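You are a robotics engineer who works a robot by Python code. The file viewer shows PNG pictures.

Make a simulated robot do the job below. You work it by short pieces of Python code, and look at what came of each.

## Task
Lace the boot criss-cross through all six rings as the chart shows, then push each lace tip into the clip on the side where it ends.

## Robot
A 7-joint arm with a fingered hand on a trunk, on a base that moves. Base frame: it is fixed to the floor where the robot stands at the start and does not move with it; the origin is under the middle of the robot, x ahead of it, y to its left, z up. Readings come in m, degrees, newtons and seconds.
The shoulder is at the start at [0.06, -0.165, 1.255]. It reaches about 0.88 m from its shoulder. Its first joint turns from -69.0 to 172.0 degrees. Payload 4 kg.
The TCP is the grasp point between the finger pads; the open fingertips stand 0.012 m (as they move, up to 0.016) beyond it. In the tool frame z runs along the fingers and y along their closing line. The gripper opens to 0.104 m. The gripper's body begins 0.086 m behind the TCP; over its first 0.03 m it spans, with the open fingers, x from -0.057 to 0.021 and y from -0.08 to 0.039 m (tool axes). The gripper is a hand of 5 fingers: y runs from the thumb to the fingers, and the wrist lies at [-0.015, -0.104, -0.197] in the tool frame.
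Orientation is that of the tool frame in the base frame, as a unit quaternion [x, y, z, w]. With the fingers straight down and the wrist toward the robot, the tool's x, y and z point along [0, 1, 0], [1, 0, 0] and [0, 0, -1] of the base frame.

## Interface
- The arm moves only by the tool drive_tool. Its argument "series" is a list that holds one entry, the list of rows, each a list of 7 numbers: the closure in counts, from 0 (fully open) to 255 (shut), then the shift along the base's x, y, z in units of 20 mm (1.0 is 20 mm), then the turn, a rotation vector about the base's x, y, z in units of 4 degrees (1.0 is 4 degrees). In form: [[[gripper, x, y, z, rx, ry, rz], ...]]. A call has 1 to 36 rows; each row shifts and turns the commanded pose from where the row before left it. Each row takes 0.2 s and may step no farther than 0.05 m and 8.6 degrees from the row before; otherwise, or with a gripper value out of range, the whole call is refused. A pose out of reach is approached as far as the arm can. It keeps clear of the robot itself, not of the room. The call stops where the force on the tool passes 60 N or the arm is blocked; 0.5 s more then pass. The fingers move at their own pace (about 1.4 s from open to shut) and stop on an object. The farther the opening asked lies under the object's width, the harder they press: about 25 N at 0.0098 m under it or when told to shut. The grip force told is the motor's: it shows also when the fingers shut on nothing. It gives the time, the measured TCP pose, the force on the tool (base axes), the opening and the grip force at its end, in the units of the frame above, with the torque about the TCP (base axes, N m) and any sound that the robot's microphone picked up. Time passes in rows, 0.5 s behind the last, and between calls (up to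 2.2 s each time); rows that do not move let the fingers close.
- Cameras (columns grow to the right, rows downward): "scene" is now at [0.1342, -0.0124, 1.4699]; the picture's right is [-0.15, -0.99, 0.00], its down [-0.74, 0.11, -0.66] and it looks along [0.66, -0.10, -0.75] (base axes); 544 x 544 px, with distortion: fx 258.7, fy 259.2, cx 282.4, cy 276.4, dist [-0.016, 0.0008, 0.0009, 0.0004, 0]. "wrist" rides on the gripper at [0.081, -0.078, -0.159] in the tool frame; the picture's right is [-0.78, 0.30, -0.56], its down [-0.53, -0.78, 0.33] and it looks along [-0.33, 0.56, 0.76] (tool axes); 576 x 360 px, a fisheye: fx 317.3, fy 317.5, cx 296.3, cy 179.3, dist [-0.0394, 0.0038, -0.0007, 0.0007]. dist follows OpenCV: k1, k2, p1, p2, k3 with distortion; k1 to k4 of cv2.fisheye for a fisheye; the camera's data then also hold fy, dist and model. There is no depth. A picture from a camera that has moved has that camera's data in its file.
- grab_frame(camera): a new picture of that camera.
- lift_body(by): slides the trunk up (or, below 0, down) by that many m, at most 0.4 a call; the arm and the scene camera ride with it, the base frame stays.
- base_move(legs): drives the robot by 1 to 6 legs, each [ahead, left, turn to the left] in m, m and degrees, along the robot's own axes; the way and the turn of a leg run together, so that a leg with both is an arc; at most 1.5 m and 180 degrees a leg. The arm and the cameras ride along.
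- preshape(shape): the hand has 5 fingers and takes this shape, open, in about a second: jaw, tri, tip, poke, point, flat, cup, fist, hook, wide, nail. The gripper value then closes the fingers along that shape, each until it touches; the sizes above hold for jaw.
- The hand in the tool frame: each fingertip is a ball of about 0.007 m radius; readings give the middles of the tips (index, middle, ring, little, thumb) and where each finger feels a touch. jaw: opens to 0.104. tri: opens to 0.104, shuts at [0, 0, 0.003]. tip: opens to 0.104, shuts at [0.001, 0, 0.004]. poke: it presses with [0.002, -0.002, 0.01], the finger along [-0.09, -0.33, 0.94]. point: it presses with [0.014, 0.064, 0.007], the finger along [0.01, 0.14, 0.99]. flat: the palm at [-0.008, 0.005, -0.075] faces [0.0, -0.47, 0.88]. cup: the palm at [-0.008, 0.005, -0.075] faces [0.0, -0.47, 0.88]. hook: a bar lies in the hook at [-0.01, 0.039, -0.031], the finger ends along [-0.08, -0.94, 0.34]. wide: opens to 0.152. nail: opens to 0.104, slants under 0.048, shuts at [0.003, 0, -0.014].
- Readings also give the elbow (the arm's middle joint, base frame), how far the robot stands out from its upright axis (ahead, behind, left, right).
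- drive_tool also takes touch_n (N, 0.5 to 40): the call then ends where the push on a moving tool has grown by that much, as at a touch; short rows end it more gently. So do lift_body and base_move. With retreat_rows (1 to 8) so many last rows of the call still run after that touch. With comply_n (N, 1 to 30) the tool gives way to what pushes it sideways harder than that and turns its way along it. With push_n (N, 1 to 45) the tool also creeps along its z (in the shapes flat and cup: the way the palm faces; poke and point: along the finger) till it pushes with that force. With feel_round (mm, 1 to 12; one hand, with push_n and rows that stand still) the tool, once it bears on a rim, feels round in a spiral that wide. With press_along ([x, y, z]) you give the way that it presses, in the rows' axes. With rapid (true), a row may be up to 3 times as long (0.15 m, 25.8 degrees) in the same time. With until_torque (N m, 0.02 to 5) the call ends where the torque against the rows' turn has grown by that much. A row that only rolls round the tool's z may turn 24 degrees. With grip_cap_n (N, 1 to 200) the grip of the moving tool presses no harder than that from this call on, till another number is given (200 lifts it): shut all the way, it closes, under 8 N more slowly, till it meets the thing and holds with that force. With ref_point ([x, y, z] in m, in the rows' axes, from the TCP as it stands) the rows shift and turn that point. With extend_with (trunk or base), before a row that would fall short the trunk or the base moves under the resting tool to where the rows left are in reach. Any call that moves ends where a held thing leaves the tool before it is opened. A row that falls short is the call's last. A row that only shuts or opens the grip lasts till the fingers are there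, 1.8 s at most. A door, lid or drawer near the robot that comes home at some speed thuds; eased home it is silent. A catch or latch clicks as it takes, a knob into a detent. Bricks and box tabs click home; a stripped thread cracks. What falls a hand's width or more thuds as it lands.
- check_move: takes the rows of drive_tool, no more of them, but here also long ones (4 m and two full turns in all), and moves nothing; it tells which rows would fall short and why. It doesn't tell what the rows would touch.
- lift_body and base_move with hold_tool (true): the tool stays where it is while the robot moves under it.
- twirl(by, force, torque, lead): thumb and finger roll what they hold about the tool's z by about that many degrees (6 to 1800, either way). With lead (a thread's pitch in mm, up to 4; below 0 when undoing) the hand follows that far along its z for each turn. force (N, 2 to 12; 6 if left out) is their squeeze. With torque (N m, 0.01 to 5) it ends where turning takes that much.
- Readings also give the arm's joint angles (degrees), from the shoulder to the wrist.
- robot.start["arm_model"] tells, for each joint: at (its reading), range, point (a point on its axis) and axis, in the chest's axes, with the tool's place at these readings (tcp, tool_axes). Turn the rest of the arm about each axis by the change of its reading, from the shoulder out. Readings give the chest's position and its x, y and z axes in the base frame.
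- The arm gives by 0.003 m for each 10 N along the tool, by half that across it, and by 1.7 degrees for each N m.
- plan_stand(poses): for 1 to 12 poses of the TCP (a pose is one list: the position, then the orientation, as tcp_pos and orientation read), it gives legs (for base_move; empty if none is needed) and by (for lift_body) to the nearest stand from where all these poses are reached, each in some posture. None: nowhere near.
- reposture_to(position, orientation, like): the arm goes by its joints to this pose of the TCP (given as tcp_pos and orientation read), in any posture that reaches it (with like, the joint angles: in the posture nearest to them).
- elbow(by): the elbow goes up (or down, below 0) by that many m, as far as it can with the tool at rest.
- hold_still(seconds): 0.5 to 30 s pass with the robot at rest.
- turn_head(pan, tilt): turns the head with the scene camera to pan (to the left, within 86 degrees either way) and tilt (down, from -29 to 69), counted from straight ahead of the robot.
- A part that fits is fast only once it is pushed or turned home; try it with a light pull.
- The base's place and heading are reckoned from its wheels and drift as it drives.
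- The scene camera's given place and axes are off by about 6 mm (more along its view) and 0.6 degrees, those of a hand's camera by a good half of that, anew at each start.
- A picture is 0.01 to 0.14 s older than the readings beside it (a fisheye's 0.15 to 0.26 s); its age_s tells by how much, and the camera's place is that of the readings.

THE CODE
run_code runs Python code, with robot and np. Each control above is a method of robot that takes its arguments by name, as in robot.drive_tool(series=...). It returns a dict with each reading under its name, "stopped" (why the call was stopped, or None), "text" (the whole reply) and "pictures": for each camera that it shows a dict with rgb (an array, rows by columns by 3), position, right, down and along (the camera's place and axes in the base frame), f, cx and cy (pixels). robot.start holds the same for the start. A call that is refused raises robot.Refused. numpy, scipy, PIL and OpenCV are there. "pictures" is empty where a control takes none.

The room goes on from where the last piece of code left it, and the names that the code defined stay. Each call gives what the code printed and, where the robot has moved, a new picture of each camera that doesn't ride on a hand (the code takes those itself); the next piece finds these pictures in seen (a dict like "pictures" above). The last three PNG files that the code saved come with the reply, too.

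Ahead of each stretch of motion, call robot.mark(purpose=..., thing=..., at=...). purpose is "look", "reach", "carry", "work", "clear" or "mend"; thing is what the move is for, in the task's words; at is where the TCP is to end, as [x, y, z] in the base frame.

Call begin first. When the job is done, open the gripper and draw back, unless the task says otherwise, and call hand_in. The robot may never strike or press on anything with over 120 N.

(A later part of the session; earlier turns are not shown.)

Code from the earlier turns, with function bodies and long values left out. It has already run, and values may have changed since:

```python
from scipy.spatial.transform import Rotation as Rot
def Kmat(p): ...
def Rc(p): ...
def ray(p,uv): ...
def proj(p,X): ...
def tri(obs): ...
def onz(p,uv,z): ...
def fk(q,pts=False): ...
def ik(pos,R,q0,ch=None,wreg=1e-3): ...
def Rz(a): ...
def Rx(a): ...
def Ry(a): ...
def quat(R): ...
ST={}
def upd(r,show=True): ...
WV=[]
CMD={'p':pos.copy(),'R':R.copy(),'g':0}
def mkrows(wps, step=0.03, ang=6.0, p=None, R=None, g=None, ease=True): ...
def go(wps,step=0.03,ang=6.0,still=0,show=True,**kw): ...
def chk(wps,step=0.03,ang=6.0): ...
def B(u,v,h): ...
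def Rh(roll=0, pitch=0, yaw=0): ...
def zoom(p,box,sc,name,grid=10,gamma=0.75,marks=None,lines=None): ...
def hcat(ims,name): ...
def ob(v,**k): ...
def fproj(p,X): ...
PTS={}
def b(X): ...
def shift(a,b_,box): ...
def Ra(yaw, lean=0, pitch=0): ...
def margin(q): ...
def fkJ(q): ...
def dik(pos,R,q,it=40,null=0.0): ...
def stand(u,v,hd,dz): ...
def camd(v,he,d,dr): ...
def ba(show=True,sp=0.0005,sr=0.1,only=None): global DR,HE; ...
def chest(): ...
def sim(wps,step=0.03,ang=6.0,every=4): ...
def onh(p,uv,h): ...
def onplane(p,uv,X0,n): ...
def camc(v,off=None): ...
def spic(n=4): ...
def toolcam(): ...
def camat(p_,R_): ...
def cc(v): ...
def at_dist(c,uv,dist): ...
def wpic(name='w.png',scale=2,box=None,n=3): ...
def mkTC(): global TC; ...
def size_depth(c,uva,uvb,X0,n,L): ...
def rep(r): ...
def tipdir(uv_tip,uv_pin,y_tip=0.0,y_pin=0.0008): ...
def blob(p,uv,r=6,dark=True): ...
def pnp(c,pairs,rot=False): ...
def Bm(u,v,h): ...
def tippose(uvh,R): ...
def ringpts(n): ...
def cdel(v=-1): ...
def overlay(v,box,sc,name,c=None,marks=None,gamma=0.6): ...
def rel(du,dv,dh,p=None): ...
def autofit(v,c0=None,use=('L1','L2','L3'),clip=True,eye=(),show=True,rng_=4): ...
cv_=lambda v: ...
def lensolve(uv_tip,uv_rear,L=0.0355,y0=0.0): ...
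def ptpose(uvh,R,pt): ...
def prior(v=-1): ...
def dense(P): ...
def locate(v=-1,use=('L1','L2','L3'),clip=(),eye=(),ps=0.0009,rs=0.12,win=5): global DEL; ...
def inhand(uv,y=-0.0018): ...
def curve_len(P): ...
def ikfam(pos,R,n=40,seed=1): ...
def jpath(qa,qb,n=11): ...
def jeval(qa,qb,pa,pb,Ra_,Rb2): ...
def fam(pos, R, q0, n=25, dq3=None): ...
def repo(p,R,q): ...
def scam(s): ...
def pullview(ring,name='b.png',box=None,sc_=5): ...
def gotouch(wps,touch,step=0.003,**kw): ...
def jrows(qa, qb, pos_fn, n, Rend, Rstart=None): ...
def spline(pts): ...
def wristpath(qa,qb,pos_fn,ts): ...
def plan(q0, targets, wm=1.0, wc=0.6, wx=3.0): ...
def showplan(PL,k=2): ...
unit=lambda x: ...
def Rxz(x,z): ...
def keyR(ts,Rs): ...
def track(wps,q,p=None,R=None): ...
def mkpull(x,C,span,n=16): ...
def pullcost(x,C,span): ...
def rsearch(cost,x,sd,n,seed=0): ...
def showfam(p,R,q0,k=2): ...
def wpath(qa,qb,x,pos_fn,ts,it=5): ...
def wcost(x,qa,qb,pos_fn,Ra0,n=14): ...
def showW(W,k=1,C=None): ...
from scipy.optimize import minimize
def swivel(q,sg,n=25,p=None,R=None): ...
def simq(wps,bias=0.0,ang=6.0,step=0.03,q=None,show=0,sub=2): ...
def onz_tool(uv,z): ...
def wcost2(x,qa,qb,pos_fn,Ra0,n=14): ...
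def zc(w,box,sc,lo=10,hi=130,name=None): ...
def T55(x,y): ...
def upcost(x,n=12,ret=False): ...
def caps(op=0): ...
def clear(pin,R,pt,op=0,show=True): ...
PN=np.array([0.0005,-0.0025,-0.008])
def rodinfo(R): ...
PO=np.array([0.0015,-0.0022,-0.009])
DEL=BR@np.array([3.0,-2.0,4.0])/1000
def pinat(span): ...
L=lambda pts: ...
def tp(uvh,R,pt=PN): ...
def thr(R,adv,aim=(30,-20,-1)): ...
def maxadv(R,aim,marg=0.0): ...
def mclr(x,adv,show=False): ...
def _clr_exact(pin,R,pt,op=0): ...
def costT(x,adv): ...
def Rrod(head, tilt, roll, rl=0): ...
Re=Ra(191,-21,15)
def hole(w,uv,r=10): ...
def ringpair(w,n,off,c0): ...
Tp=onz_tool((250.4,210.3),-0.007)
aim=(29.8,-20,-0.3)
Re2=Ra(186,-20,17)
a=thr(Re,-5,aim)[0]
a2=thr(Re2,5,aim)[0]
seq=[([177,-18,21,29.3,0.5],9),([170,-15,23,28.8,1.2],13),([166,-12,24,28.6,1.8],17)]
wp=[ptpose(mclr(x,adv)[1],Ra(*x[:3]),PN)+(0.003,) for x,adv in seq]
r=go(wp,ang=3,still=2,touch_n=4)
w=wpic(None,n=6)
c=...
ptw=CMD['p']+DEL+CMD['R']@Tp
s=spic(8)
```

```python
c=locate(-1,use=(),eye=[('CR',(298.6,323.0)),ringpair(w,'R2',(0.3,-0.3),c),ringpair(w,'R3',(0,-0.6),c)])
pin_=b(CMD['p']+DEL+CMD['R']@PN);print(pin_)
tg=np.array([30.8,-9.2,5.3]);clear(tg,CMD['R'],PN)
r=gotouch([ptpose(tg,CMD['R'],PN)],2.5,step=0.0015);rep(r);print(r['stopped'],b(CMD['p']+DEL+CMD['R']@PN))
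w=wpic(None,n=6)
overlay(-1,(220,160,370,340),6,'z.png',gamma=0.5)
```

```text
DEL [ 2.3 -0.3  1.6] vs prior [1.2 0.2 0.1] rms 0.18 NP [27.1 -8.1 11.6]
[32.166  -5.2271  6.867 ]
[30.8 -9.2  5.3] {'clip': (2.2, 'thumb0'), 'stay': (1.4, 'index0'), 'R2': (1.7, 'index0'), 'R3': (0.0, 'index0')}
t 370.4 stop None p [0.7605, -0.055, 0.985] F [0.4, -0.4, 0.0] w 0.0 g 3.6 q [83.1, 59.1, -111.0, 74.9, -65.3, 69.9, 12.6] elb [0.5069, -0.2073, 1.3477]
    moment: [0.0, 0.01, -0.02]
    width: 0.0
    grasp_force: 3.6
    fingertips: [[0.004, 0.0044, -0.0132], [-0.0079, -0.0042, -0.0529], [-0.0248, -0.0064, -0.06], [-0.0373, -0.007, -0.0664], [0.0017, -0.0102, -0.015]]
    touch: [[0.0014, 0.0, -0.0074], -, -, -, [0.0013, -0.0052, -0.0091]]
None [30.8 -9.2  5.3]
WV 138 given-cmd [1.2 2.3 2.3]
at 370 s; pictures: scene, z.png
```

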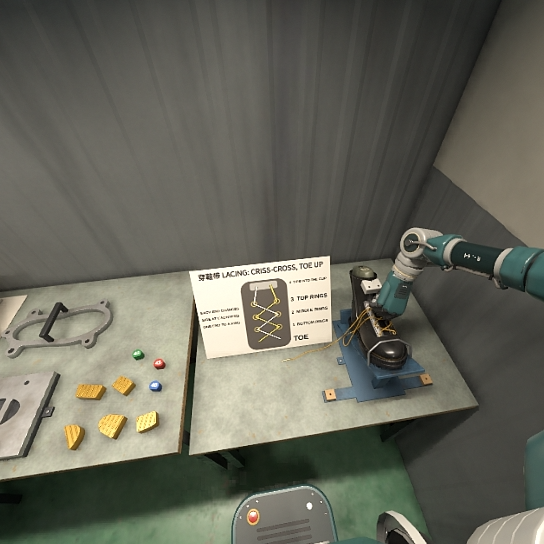

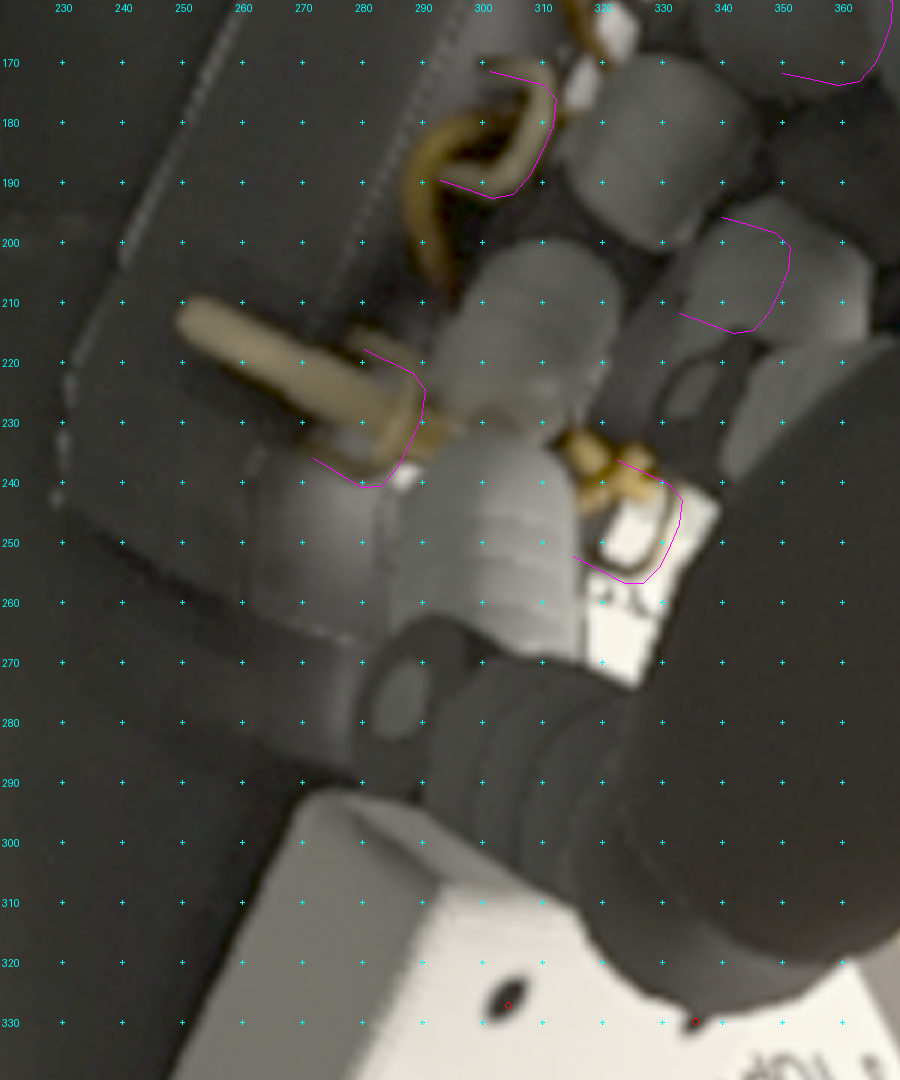

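```python
c=locate(-1,use=(),eye=[('CR',(303.9,326.2)),ringpair(w,'R2',(-1.2,-1.4),cdel()),ringpair(w,'R3',(-1.4,-1.8),cdel())])
R0=CMD['R'];pin0=b(CMD['p']+DEL+R0@PN);print(pin0)
def pathclear(keys,pt=PN,n=4):
    for (p0,Ra_,op0),(p1,Rb2,op1) in zip(keys[:-1],keys[1:]):
        rv=Rot.from_matrix(Rb2@Ra_.T).as_rotvec()
        T0=Bm(*p0)-Ra_@pt;T1=Bm(*p1)-Rb2@pt
        for t in np.linspace(0,1,n+1)[1:]:
            R=Rot.from_rotvec(rv*t).as_matrix()@Ra_;clear(b(T0+(T1-T0)*t+R@pt),R,pt,op0+(op1-op0)*t)
        print('--')
keys=[(pin0,R0,0),(pin0,R0,6),((25.5,-9,17),Ra(168,-14,22),6),((25,-26,18),Ra(175,-20,13),10),((28,-38,11),Ra(179,-22,4),12),((29,-33,3),Ra(179,-22,2),12)]
pathclear(keys)
wp=[ptpose(k[0],k[1],PN)+(0.008,) for k in keys[2:]]
print(simq(wp,show=1,ang=4)[1])
```

```text
DEL [2.8 0.8 1.7] vs prior [ 2.7 -0.7 -0.6] rms 0.36 NP [ 26.2 -11.   10.1]
[31.2872 -8.0929  5.3861]
[31.3 -8.1  5.4] {'clip': (1.3, 'thumb0'), 'stay': (1.2, 'index0'), 'R2': (3.1, 'index0'), 'R3': (1.2, 'thumb0')}
[31.3 -8.1  5.4] {'clip': (0.9, 'thumb0'), 'stay': (0.9, 'index0'), 'R2': (3.4, 'index0'), 'R3': (1.3, 'thumb0')}
[31.3 -8.1  5.4] {'clip': (0.5, 'thumb0'), 'stay': (0.6, 'index0'), 'R2': (3.8, 'index0'), 'R3': (1.5, 'thumb0')}
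[31.3 -8.1  5.4] {'clip': (0.1, 'thumb0'), 'stay': (0.3, 'index0'), 'R3': (1.7, 'thumb0')}
--
[29.8 -8.3  8.3] {'clip': (1.3, 'thumb0'), 'stay': (3.4, 'index0'), 'R2': (3.6, 'index0'), 'R3': (3.5, 'thumb0')}
[28.4 -8.5 11.2] {'clip': (2.4, 'thumb0'), 'R2': (3.4, 'index0')}
[26.9 -8.8 14.1] {'clip': (3.6, 'thumb0'), 'R2': (3.8, 'index0')}
[25.5 -9.  17. ] {}
--
[ 25.4 -13.3  17.3] {'clip': (3.3, 'thumb0'), 'R2': (2.2, 'index0')}
[ 25.2 -17.5  17.5] {'clip': (2.4, 'thumb0'), 'R2': (1.7, 'index0')}
[ 25.1 -21.8  17.8] {'clip': (2.8, 'thumb0'), 'R2': (3.6, 'index0')}
[ 25. -26.  18.] {}
--
[ 25.8 -29.   16.3] {}
[ 26.5 -32.   14.5] {}
[ 27.3 -35.   12.8] {}
[ 28. -38.  11.] {}
--
[ 28.3 -36.8   9. ] {}
[ 28.5 -35.5   7. ] {}
[ 28.8 -34.2   5. ] {}
[ 29. -33.   3.] {}
--
0 e0.5673 [ 165   67 -147  142   12  -36  110] [27. -7.  2.] elb [-378. -142.  526.]
1 e0.0010 [ 107   65 -147  104   37  -32   86] [24. -7.  8.] elb [-280. -136.  421.]
2 e0.0004 [ 108   65 -147  102   45  -29   76] [ 23. -11.   8.] elb [-281. -137.  422.]
3 e0.0003 [ 108   65 -147  100   54  -27   66] [ 23. -15.   8.] elb [-282. -137.  423.]
4 e0.0002 [ 109   65 -147   97   65  -25   54] [ 22. -19.   8.] elb [-281. -136.  424.]
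5 e0.0000 [ 109   64 -147   95   76  -25   42] [ 22. -23.   9.] elb [-279. -135.  425.]
6 e0.0000 [ 108   63 -147   92   88  -26   31] [ 22. -27.   6.] elb [-271. -131.  425.]
7 e0.0000 [ 106   62 -145   88   97  -29   21] [ 23. -31.   4.] elb [-264. -128.  422.]
8 e0.0000 [ 104   61 -142   85  104  -32   13] [ 23. -35.   2.] elb [-258. -125.  416.]
9 e0.0000 [ 103   60 -141   84  105  -33   13] [ 24. -33.  -2.] elb [-253. -121.  415.]
10 e0.0000 [ 102   59 -141   83  106  -34   12] [ 24. -30.  -6.] elb [-247. -118.  413.]
0.5673329018223
at 370 s; pictures: none, as the robot has not moved
```

```python
Rrel=CMD['R'].copy();ta=np.array(robot.start['arm_model']['tool_axes'],float);o,Rb_=chest()
bestR=None
for cand in (ta,ta.T):
    R0=cand;p_,R_,_,_=fkJ(ST['q']);e=np.degrees(Rot.from_matrix((Rb_@R_)@ST['R'].T).magnitude());print(e,np.round((o+Rb_@p_-ST['p'])*1000,1))
    if bestR is None or e<bestR[0]: bestR=(e,cand)
R0=Rot.from_matrix(bestR[1]).as_matrix()
print(simq(wp,show=1,ang=4)[1])
```

```text
0.3117026371900694 [-1.1  1.8  0.7]
0.10980227042757555 [-1.1  1.8  0.7]
0 e0.0000 [  83   59 -111   74  -64   71   12] [27. -7.  2.] elb [-244. -115.  361.]
1 e0.0000 [  84   59 -111   74  -64   73   10] [24. -7.  8.] elb [-245. -116.  363.]
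2 e0.0000 [  83   58 -111   71  -62   77    7] [ 23. -11.   8.] elb [-238. -111.  361.]
3 e0.0000 [  83   56 -110   67  -61   80    3] [ 23. -15.   8.] elb [-231. -105.  358.]
4 e0.0000 [  82   55 -110   63  -60   84   -1] [ 22. -19.   8.] elb [-223.  -99.  355.]
5 e0.0000 [  82   53 -110   59  -59   87   -4] [ 22. -23.   9.] elb [-215.  -92.  352.]
6 e0.0000 [  81   50 -111   53  -58   92   -8] [ 22. -27.   6.] elb [-202.  -80.  345.]
7 e0.0000 [  79   46 -111   46  -57   96  -11] [ 23. -31.   4.] elb [-189.  -65.  338.]
8 e0.0000 [  78   42 -111   38  -57  101  -15] [ 23. -35.   2.] elb [-175.  -46.  327.]
9 e0.0000 [  77   40 -111   35  -57  102  -16] [ 24. -33.  -2.] elb [-170.  -39.  322.]
10 e0.0000 [  76   39 -111   32  -56  103  -17] [ 24. -30.  -6.] elb [-166.  -30.  316.]
1.05916802300397e-08
at 370 s; pictures: none, as the robot has not moved
```

```python
robot.mark(purpose='reach',thing='point of the tip outside the top right ring',at=ptpose((29,-29,-3),Ra(179,-22,2),PN)[0].tolist())
r=go([(rel(-0.8,0,0.4),None,242)],still=3);rep(r)
w=wpic(None,n=3);I1=overlay(-1,(220,160,350,290),5,None,gamma=0.5)
wp=[ptpose((25.5,-9,17.5),Ra(168,-14,22),PN)[:2]+(242,0.007),ptpose((25,-26,19),Ra(175,-20,13),PN)[:2]+(232,0.008),ptpose((28,-37,11),Ra(179,-21,4),PN)[:2]+(226,0.008)]
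r=go(wp,ang=4,still=2);rep(r)
w=wpic('w.png',n=6);I2=overlay(-1,(230,160,360,290),5,None,gamma=0.5);hcat([I1,I2],'z.png')
```

```text
t 371.8 stop None p [0.7598, -0.0529, 0.985] F [-0.2, -0.2, -0.3] w 0.0063 g 0.0 q [83.1, 59.2, -111.0, 75.1, -65.4, 69.9, 12.7] elb [0.5069, -0.2073, 1.3477]
  err mm [0.9 0.5 2.1] deg [-0.02 -0.03  0.71]
    mean force: [-0.16, -0.03, -0.15]
    moment: [0.0, 0.04, -0.01]
    width: 0.0063
    grasp_force: 0.0
    fingertips: [[0.003, 0.0112, -0.0126], [-0.0088, -0.0038, -0.0468], [-0.0246, -0.0073, -0.0541], [-0.0362, -0.008, -0.0611], [0.0023, -0.0109, -0.0149]]
WV 139 given-cmd [1.  2.2 2.5]
t 374.5 stop None p [0.7588, -0.0825, 0.9901] F [0.3, -0.2, 0.3] w 0.0108 g 0.0 q [78.4, 43.0, -110.9, 40.6, -58.3, 100.3, -13.9] elb [0.5624, -0.1327, 1.3204]
  err mm [ 0.1 -0.3  1.6] deg [0.18 0.04 0.47]
    mean force: [0.14, -0.59, 0.05]
    moment: [-0.01, 0.01, 0.03]
    width: 0.0108
    grasp_force: 0.0
    fingertips: [[0.003, 0.013, -0.0132], [-0.0088, -0.0038, -0.0468], [-0.0246, -0.0073, -0.0541], [-0.0362, -0.008, -0.0611], [0.0026, -0.0133, -0.0158]]
WV 140 given-cmd [0.5 3.1 1.7]
at 375 s; pictures: scene, w.png, z.png
```

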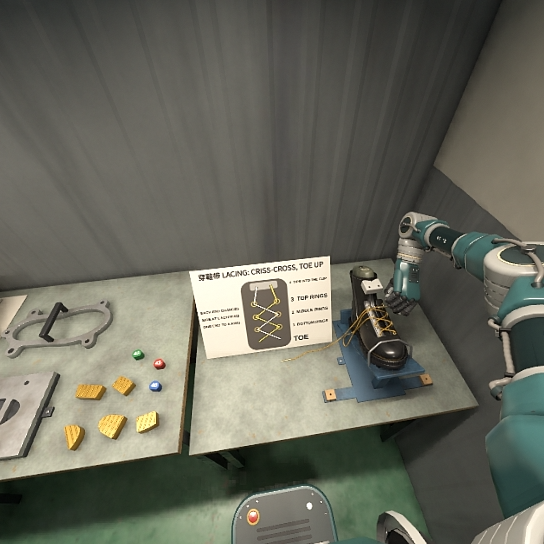

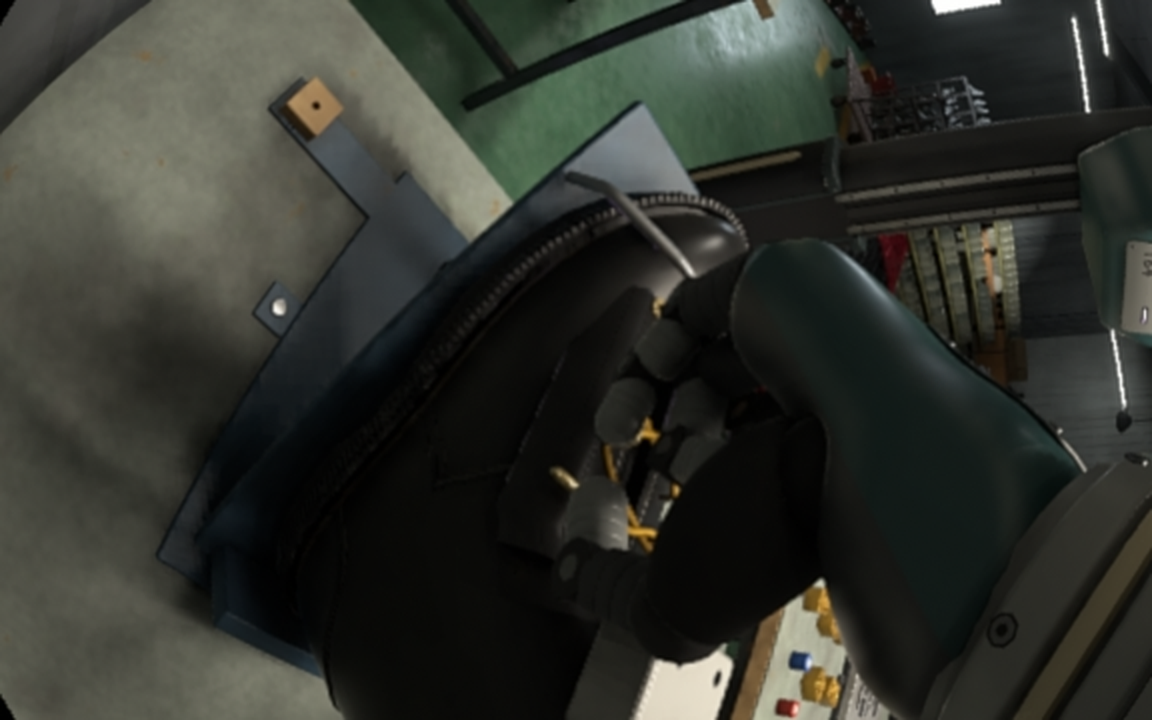

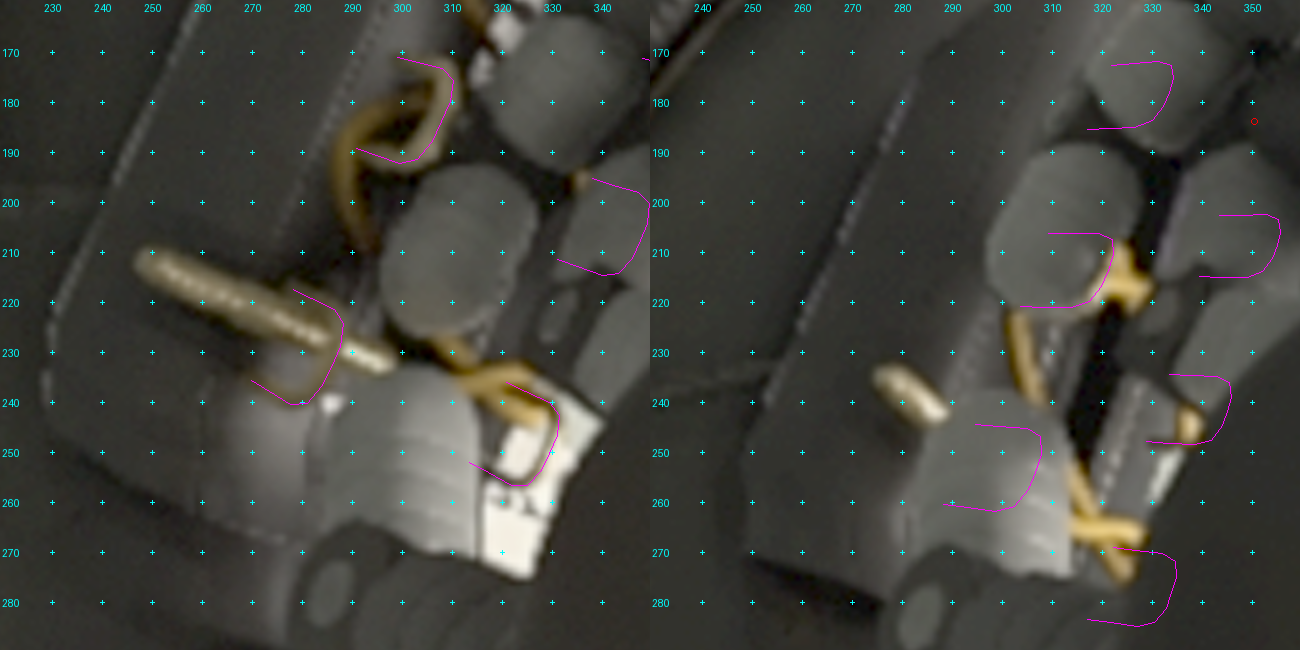

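```python
I1=overlay(-1,(290,120,370,200),7,None,gamma=0.5);I2=overlay(-1,(280,280,380,360),7,None,gamma=0.8);hcat([I1,I2],'z.png')
print(fproj(cdel(),np.array([PTS[n] for n in ('ER','CL','CR')])),PTS.keys())
s=spic(8);zoom(s,(350,270,430,350),10,'s.png',grid=20)
```

```text
[[329.691  153.128 ]
 [357.4201 337.5152]
 [339.858  327.1886]] dict_keys(['L3a', 'L2a', 'L1a', 'R3a', 'R2a', 'R1a', 'R3b', 'R2b', 'R1b', 'EL', 'ER', 'CL', 'CR', 'L3t', 'L2t', 'L1t', 'R3t', 'R2t', 'R1t', 'chart', 'screw', 'spot', 'hL', 'hc1', 'hc2', 'plate', 'L1b', 'L2b', 'L3b', 'hR', 'aR', 'r1', 'r2', 'r3', 'r4', 'r5', 'pl'])
at 375 s; pictures: z.png, s.png
```

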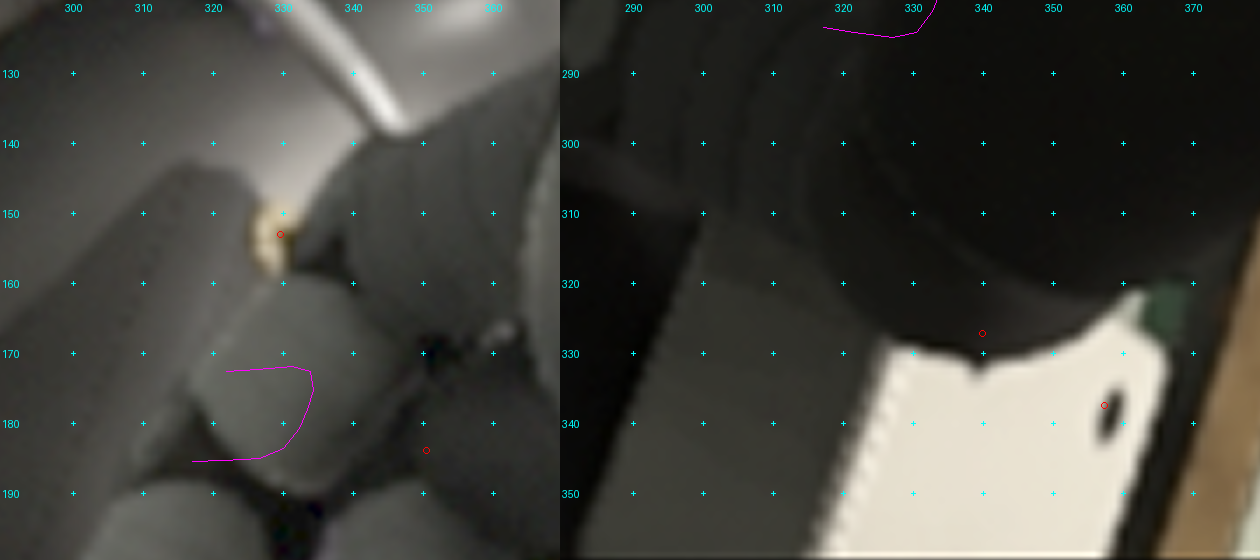

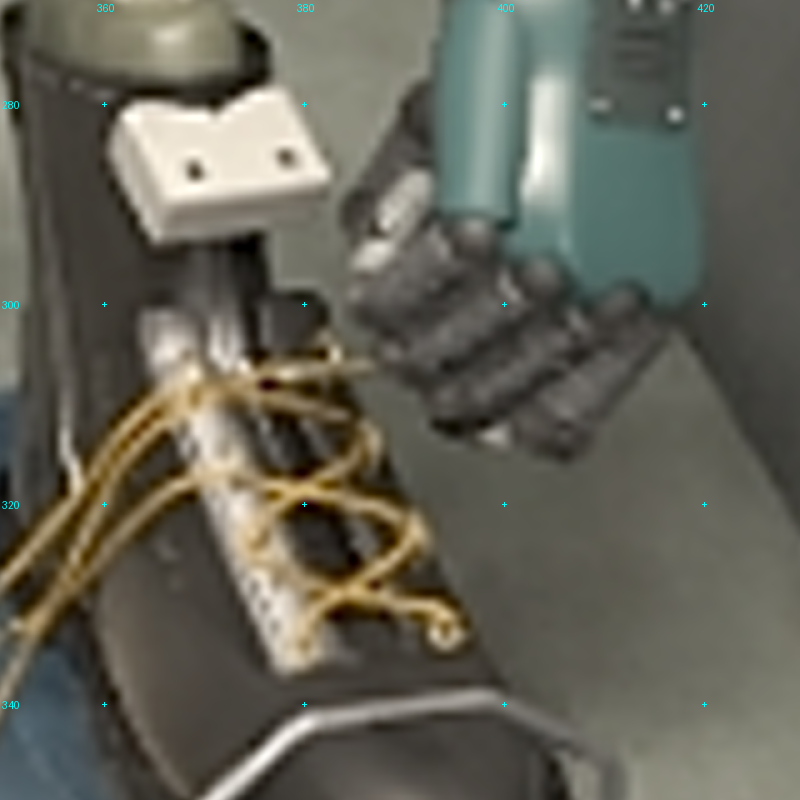

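```python
DELs=DEL.copy()
c139=dict(cc(139));c139['position']=c139['position']+DELs
c=locate(-1,use=(),eye=[('CL',(358.1,339.0)),('ER',(330.2,153.8))])
for hh in (-3.7,-5,-2.5):
    print(hh,'139 pt',np.round(b(onh(c139,(247.3,211.3),hh)),1),'rear',np.round(b(onh(c139,(298,232.5),hh+1)),1),'| 140 pt',np.round(b(onh(c,(274.8,233.5),hh)),1),np.round(b(onh(c,(288,243.5),hh)),1))
X,e=tri([(c139,(247.3,211.3)),(c,(274.8,233.5))]);print(b(X),e)
zc(WV[140],(260,220,310,260),16,name='z.png')
```

```text
DEL [1.6 1.4 0.7] vs prior [ 2.2 -0.9 -1. ] rms 0.21 NP [ 24.4 -40.8  15.6]
-3.7 139 pt [ 28.1 -42.3  -3.7] rear [27.9 -2.9 -2.7] | 140 pt [ 27.9 -42.8  -3.7] [ 27.1 -28.6  -3.7]
-5 139 pt [ 28.1 -41.5  -5. ] rear [27.9 -1.7 -4. ] | 140 pt [ 27.3 -41.5  -5. ] [ 26.5 -27.1  -5. ]
-2.5 139 pt [ 28.  -43.1  -2.5] rear [27.8 -4.  -1.5] | 140 pt [ 28.5 -43.9  -2.5] [ 27.8 -29.9  -2.5]
[ 27.9652 -42.4896  -3.7438] [array([-0.2, -0.3]), array([0.2, 0.2])]
at 375 s; pictures: z.png
```

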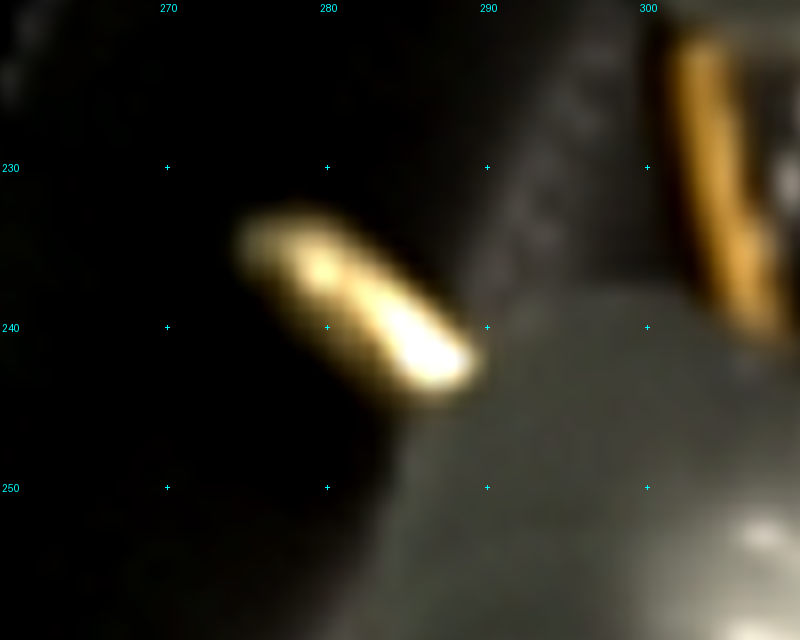

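```python
Rg=Rrod(0,0,1.5,-19)
pin=np.array([27.7,-29,-3.7])
pathclear([(b(CMD['p']+DEL+CMD['R']@PO),CMD['R'],11),(pin+[0,-1.8,5],Rg,11),(pin,Rg,11)],PO,2)
wp=[ptpose(pin+[0,-1.2,3],Rg,PO)+(0.004,)]
print(simq(wp+[ptpose(pin,Rg,PO),ptpose(pin+[0,-9,0],Rg,PO)],show=1,ang=3)[1])
```

```text
[ 27.1 -34.3   5.9] {}
[ 27.7 -30.8   1.3] {'clip': (3.2, 'thumb1')}
--
[ 27.7 -29.9  -1.2] {'clip': (2.6, 'thumb1'), 'stay': (2.3, 'index0')}
[ 27.7 -29.   -3.7] {'clip': (2.5, 'thumb1'), 'stay': (-0.3, 'index0'), 'R3': (3.9, 'thumb0')}
--
0 e0.0000 [  78   41 -111   38  -58  101  -14] [ 23. -33.  -1.] elb [-173.  -44.  326.]
1 e0.0000 [  77   40 -111   37  -58  101  -14] [ 24. -31.  -4.] elb [-170.  -39.  324.]
2 e0.0000 [  77   39 -112   36  -59  102  -14] [ 24. -29.  -7.] elb [-167.  -34.  321.]
3 e0.0000 [  76   38 -112   35  -59  102  -14] [ 24. -27.  -9.] elb [-164.  -29.  318.]
4 e0.0000 [  76   38 -112   34  -59  102  -14] [ 24. -26. -12.] elb [-164.  -28.  316.]
5 e0.0000 [  76   38 -112   32  -59  103  -16] [ 24. -35. -12.] elb [-163.  -25.  314.]
1.6441533671466538e-08
at 375 s; pictures: none, as the robot has not moved
```

```python
r=go(wp,ang=3,still=2);rep(r)
w=wpic(None,n=6);zc(w,(250,195,350,275),10,lo=5,hi=150,name='z.png')
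c=cdel();print(fproj(c,np.array([Bm(28,-42.5,-3.7),Bm(27.7,-29,-3.7),PTS['CL'],PTS['ER']])))
overlay(-1,(280,120,380,360),4,'z2.png')
```

```text
t 376.6 stop None p [0.7589, -0.0751, 0.9809] F [-0.3, -0.7, 0.1] w 0.0108 g 0.1 q [77.0, 39.1, -111.8, 36.2, -59.2, 102.0, -13.9] elb [0.5696, -0.113, 1.3106]
  err mm [ 0.8 -0.2  3.7] deg [ 0.08 -0.07  0.64]
    mean force: [0.05, 0.01, -0.15]
    moment: [-0.03, 0.03, 0.01]
    width: 0.0108
    grasp_force: 0.1
    fingertips: [[0.003, 0.013, -0.0132], [-0.0088, -0.0038, -0.0468], [-0.0246, -0.0073, -0.0541], [-0.0362, -0.008, -0.0611], [0.0026, -0.0133, -0.0158]]
WV 141 given-cmd [1.1 0.4 3.3]
[[282.4655 226.3204]
 [295.6783 237.8209]
 [375.234  336.7381]
 [335.8939 146.7304]]
at 377 s; pictures: scene, z.png, z2.png
```

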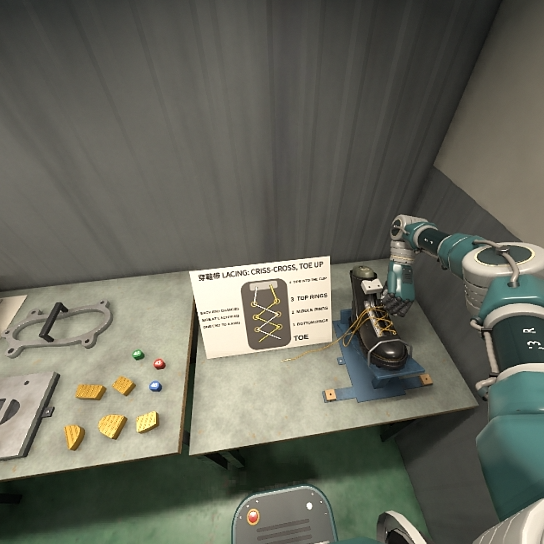

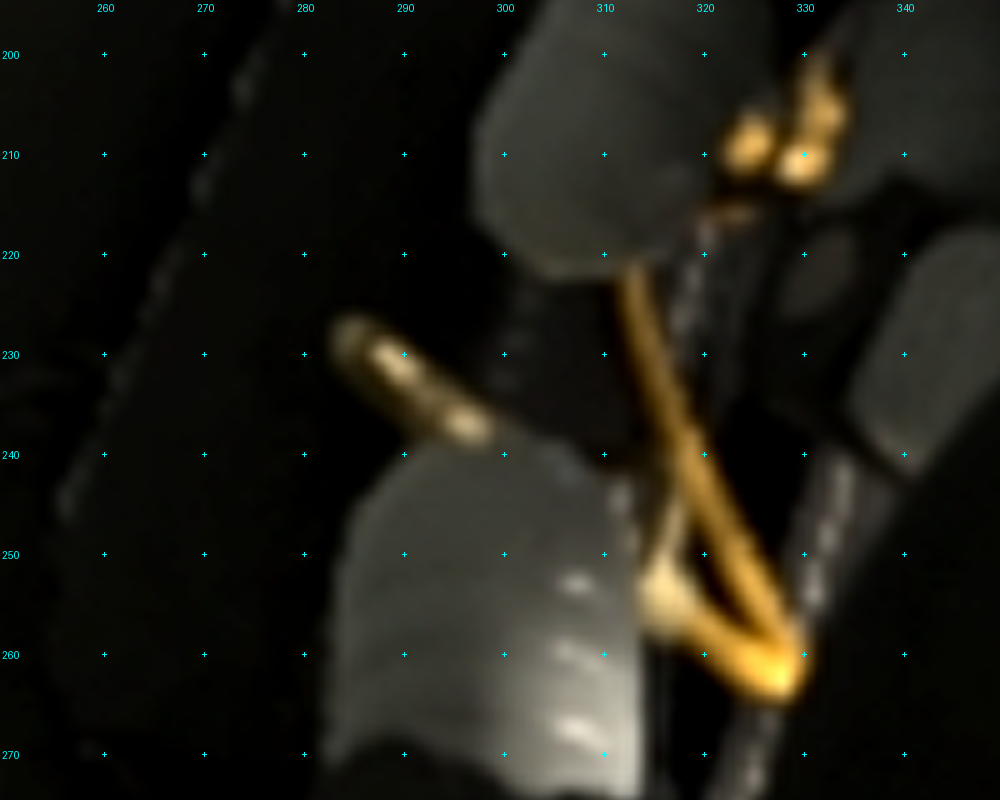

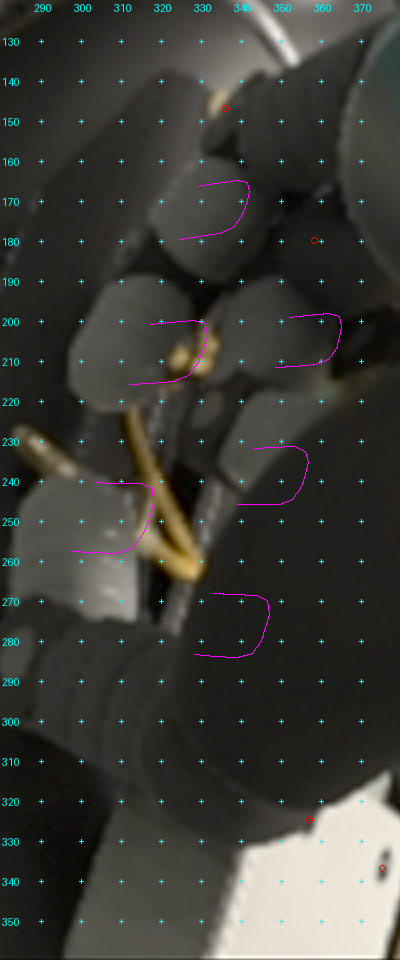

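```python
r=gotouch([(rel(0,2.2,-6.5),None,None)],2.5,step=0.0015);rep(r);print(r['stopped'],b(CMD['p']+DEL+CMD['R']@PO))
w=wpic(None,n=6);zc(w,(250,195,350,275),10,lo=5,hi=150,name='z.png')
c=cdel();print(fproj(c,np.array([Bm(28,-42.5,-3.7),Bm(27.7,-29,-3.7),PTS['CL'],PTS['ER']])))
```

```text
t 378.0 stop None p [0.7582, -0.0737, 0.9739] F [0.8, -0.4, 0.8] w 0.0108 g 0.1 q [76.2, 38.5, -111.7, 35.3, -59.1, 101.6, -14.3] elb [0.5719, -0.1102, 1.3046]
    moment: [-0.01, -0.02, -0.03]
    width: 0.0108
    grasp_force: 0.1
    fingertips: [[0.003, 0.013, -0.0132], [-0.0088, -0.0038, -0.0468], [-0.0246, -0.0073, -0.0541], [-0.0362, -0.008, -0.0611], [0.0026, -0.0133, -0.0158]]
None [ 27.7 -28.   -7.2]
WV 142 given-cmd [1.5 0.  1.8]
[[289.0823 223.9169]
 [302.329  235.9369]
 [383.8865 337.5545]
 [342.2955 143.5397]]
at 378 s; pictures: scene, z.png
```

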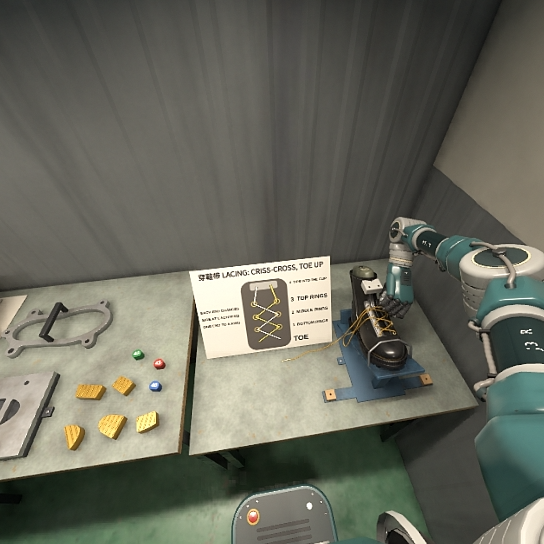

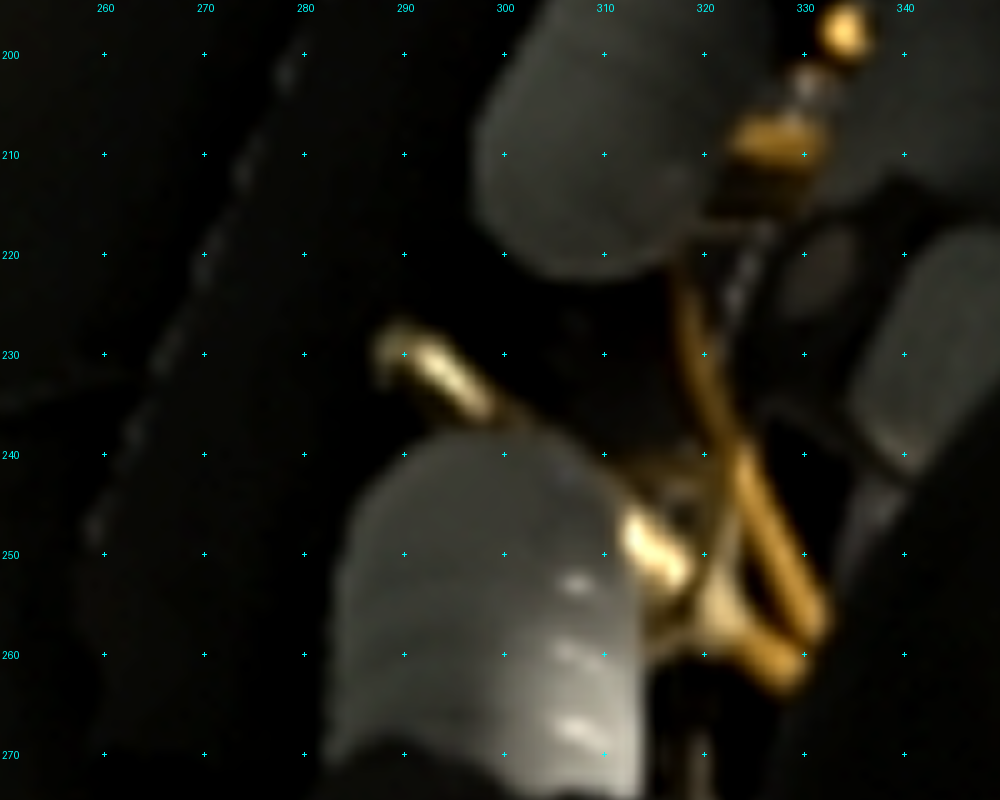

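```python
I1=overlay(-1,(270,190,360,280),8,None,gamma=0.45);I2=overlay(-1,(320,280,400,360),6,None,gamma=0.8);hcat([I1,I2],'z.png')
overlay(-1,(150,30,400,290),4,'z2.png',gamma=0.55,marks=[fproj(cdel(),PTS[n])[0] for n in ('hR','screw','r1','r2','r3','r4','r5','pl','aR')])
print({n:np.round(b(PTS[n]),1) for n in ('hR','screw','r1','r2','r3','r4','r5','pl','aR')})
```

```text
{'hR': array([-132.7, -149.4, -187.8]), 'screw': array([ -30.9,   89.5, -205.4]), 'r1': array([-146.1, -134.9, -189. ]), 'r2': array([-117.3, -135.1, -189. ]), 'r3': array([-146.9, -162.3, -188.2]), 'r4': array([-147. , -162.5, -200.4]), 'r5': array([-145.8, -135.7, -201.3]), 'pl': array([-146.7, -169.2, -205.6]), 'aR': array([-141.2, -148. , -166.5])}
at 378 s; pictures: z.png, z2.png
```

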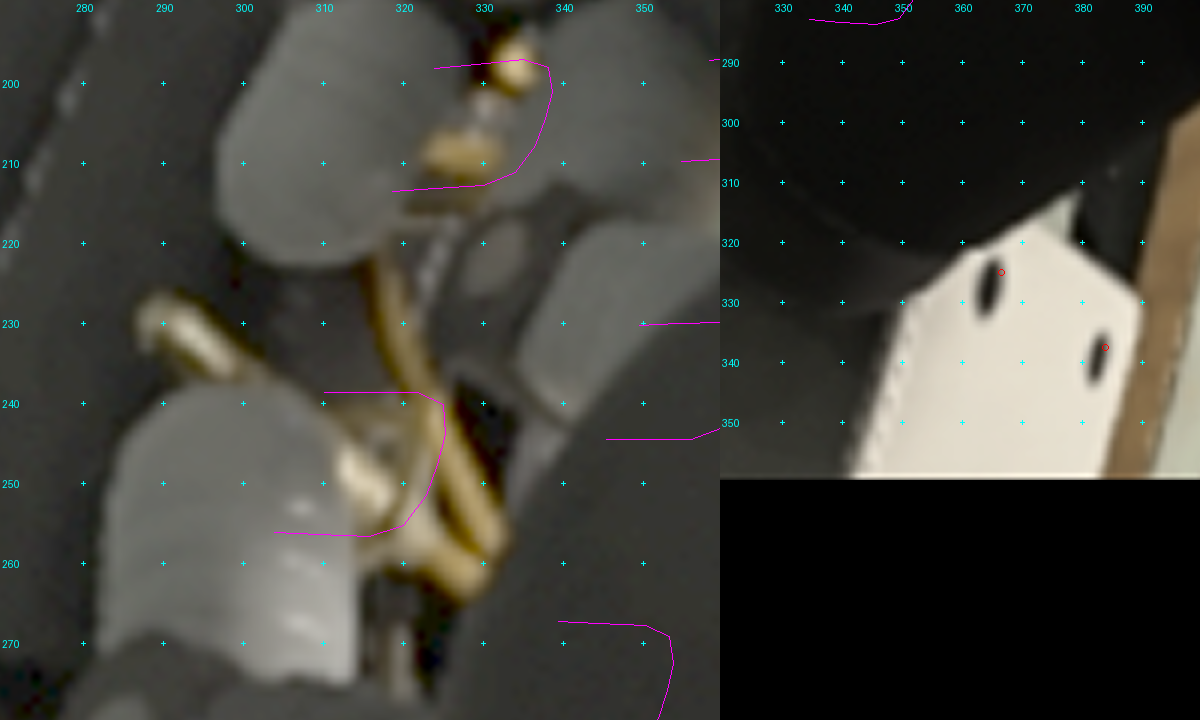

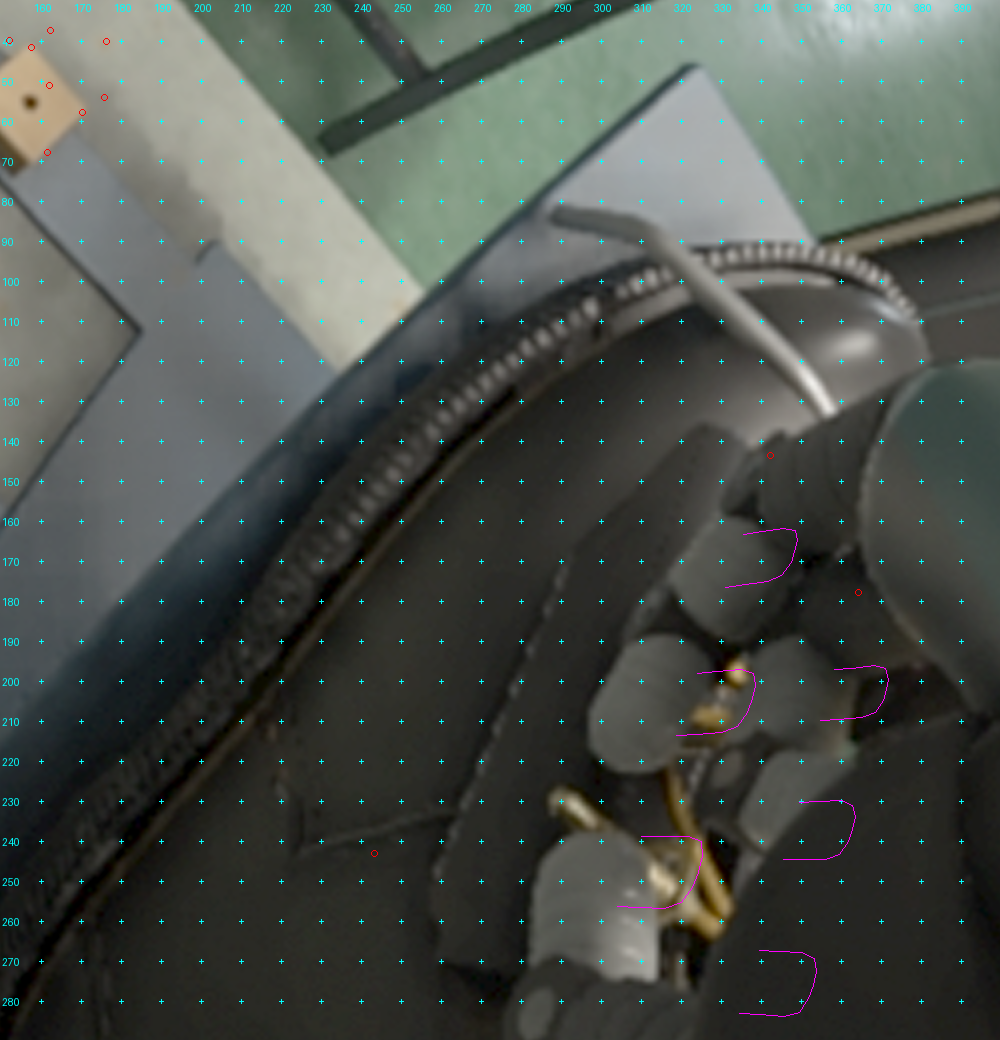

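```python
c=locate(-1,use=(),eye=[('CL',(382.6,339.3)),('CR',(364.4,327.6)),ringpair(w,'R3',(-1.6,3.0),cdel())])
print(b(CMD['p']+DEL+CMD['R']@PO))
for X in (Bm(28,-42.5,-3.7),Bm(27.7,-29,-3.7),Bm(27.7,-22,-3.7)):
    print(np.round(CMD['R'].T@(X-CMD['p']-DEL)*1000,1),fproj(c,X)[0])
clear(b(CMD['p']+DEL+CMD['R']@PO),CMD['R'],PO,11);
```

```text
DEL [ 0.5 -0.3  2.2] vs prior [0.1 0.5 0.3] rms 0.33 NP [ 24.8 -32.6  -0.4]
[ 26.5942 -29.6214  -5.7311]
[ 13.   -3.7 -15.1] [288.0231 227.2179]
[  0.3  -3.4 -10.7] [301.224  238.9688]
[-6.4 -3.4 -8.4] [307.4999 244.807 ]
[ 26.6 -29.6  -5.7] {'clip': (3.4, 'thumb1'), 'stay': (-1.4, 'index0')}
at 378 s; pictures: none, as the robot has not moved
```

```python
r=go([(rel(1.0,0.5,0.3),None,None),(None,None,255)],still=3,grip_cap_n=3);rep(r)
w=wpic(None,n=6);zc(w,(250,195,350,275),10,lo=5,hi=150,name='z.png')
```

```text
t 379.6 stop None p [0.7589, -0.0719, 0.9732] F [0.2, 0.6, 0.1] w 0.0 g 2.5 q [76.1, 38.3, -111.6, 35.0, -59.1, 101.6, -14.3] elb [0.5697, -0.1081, 1.3038]
  err mm [0.4 0.2 2.2] deg [ 0.18 -0.15  0.71]
    mean force: [0.25, 0.09, -0.01]
    moment: [-0.01, 0.01, -0.01]
    width: 0.0
    grasp_force: 2.5
    fingertips: [[0.0037, 0.0053, -0.0134], [-0.0091, -0.0039, -0.0533], [-0.0251, -0.0067, -0.0599], [-0.0358, -0.0072, -0.0665], [0.0018, -0.0091, -0.0157]]
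    touch: [[0.0015, -0.0006, -0.0084], -, -, -, [-0.0003, -0.0042, -0.0091]]
WV 143 given-cmd [1.  0.9 2.3]
at 380 s; pictures: scene, z.png
```

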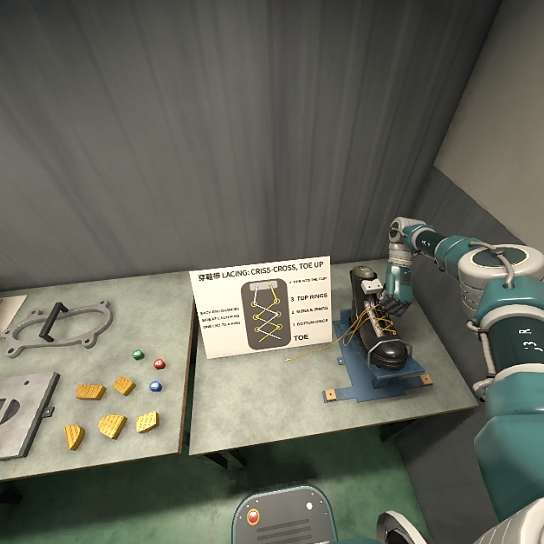

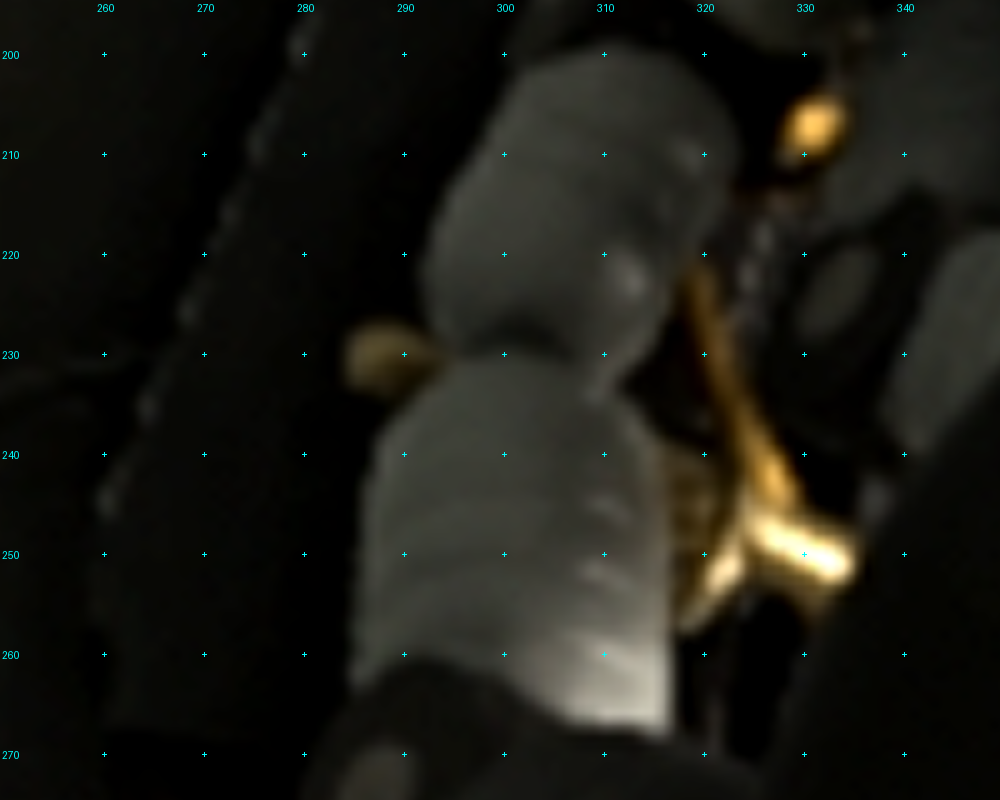

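```python
robot.mark(purpose='work',thing='draw the tip out of the top right ring',at=rel(0.3,-12,-3).tolist())
r=go([(rel(0.3,-12,-3.0),None,None)],step=0.003,still=2);rep(r)
w=wpic(None,n=6);I1=zc(w,(250,195,350,275),7,lo=5,hi=150);I2=overlay(-1,(270,190,380,350),4,None,gamma=0.5);hcat([I1,I2],'z.png')
s=spic(8);zoom(s,(350,270,430,350),10,'s.png',grid=20)
```

```text
t 381.1 stop None p [0.7606, -0.0816, 0.9702] F [0.6, 0.3, -0.6] w 0.0 g 2.9 q [75.0, 37.0, -111.6, 30.5, -59.4, 102.7, -17.3] elb [0.5749, -0.1017, 1.299]
  err mm [-0.5  2.2  2.2] deg [0.07 0.09 0.66]
    mean force: [0.29, 0.21, -0.09]
    moment: [0.02, 0.0, -0.03]
    width: 0.0
    grasp_force: 2.9
    fingertips: [[0.0037, 0.0053, -0.0134], [-0.0091, -0.0039, -0.0533], [-0.0245, -0.0061, -0.0611], [-0.0358, -0.0072, -0.0665], [0.0018, -0.0091, -0.0157]]
    touch: [[0.0012, -0.0009, -0.0094], -, -, -, [-0.001, -0.0043, -0.0093]]
WV 144 given-cmd [0.7 3.5 2.2]
at 381 s; pictures: scene, z.png, s.png
```

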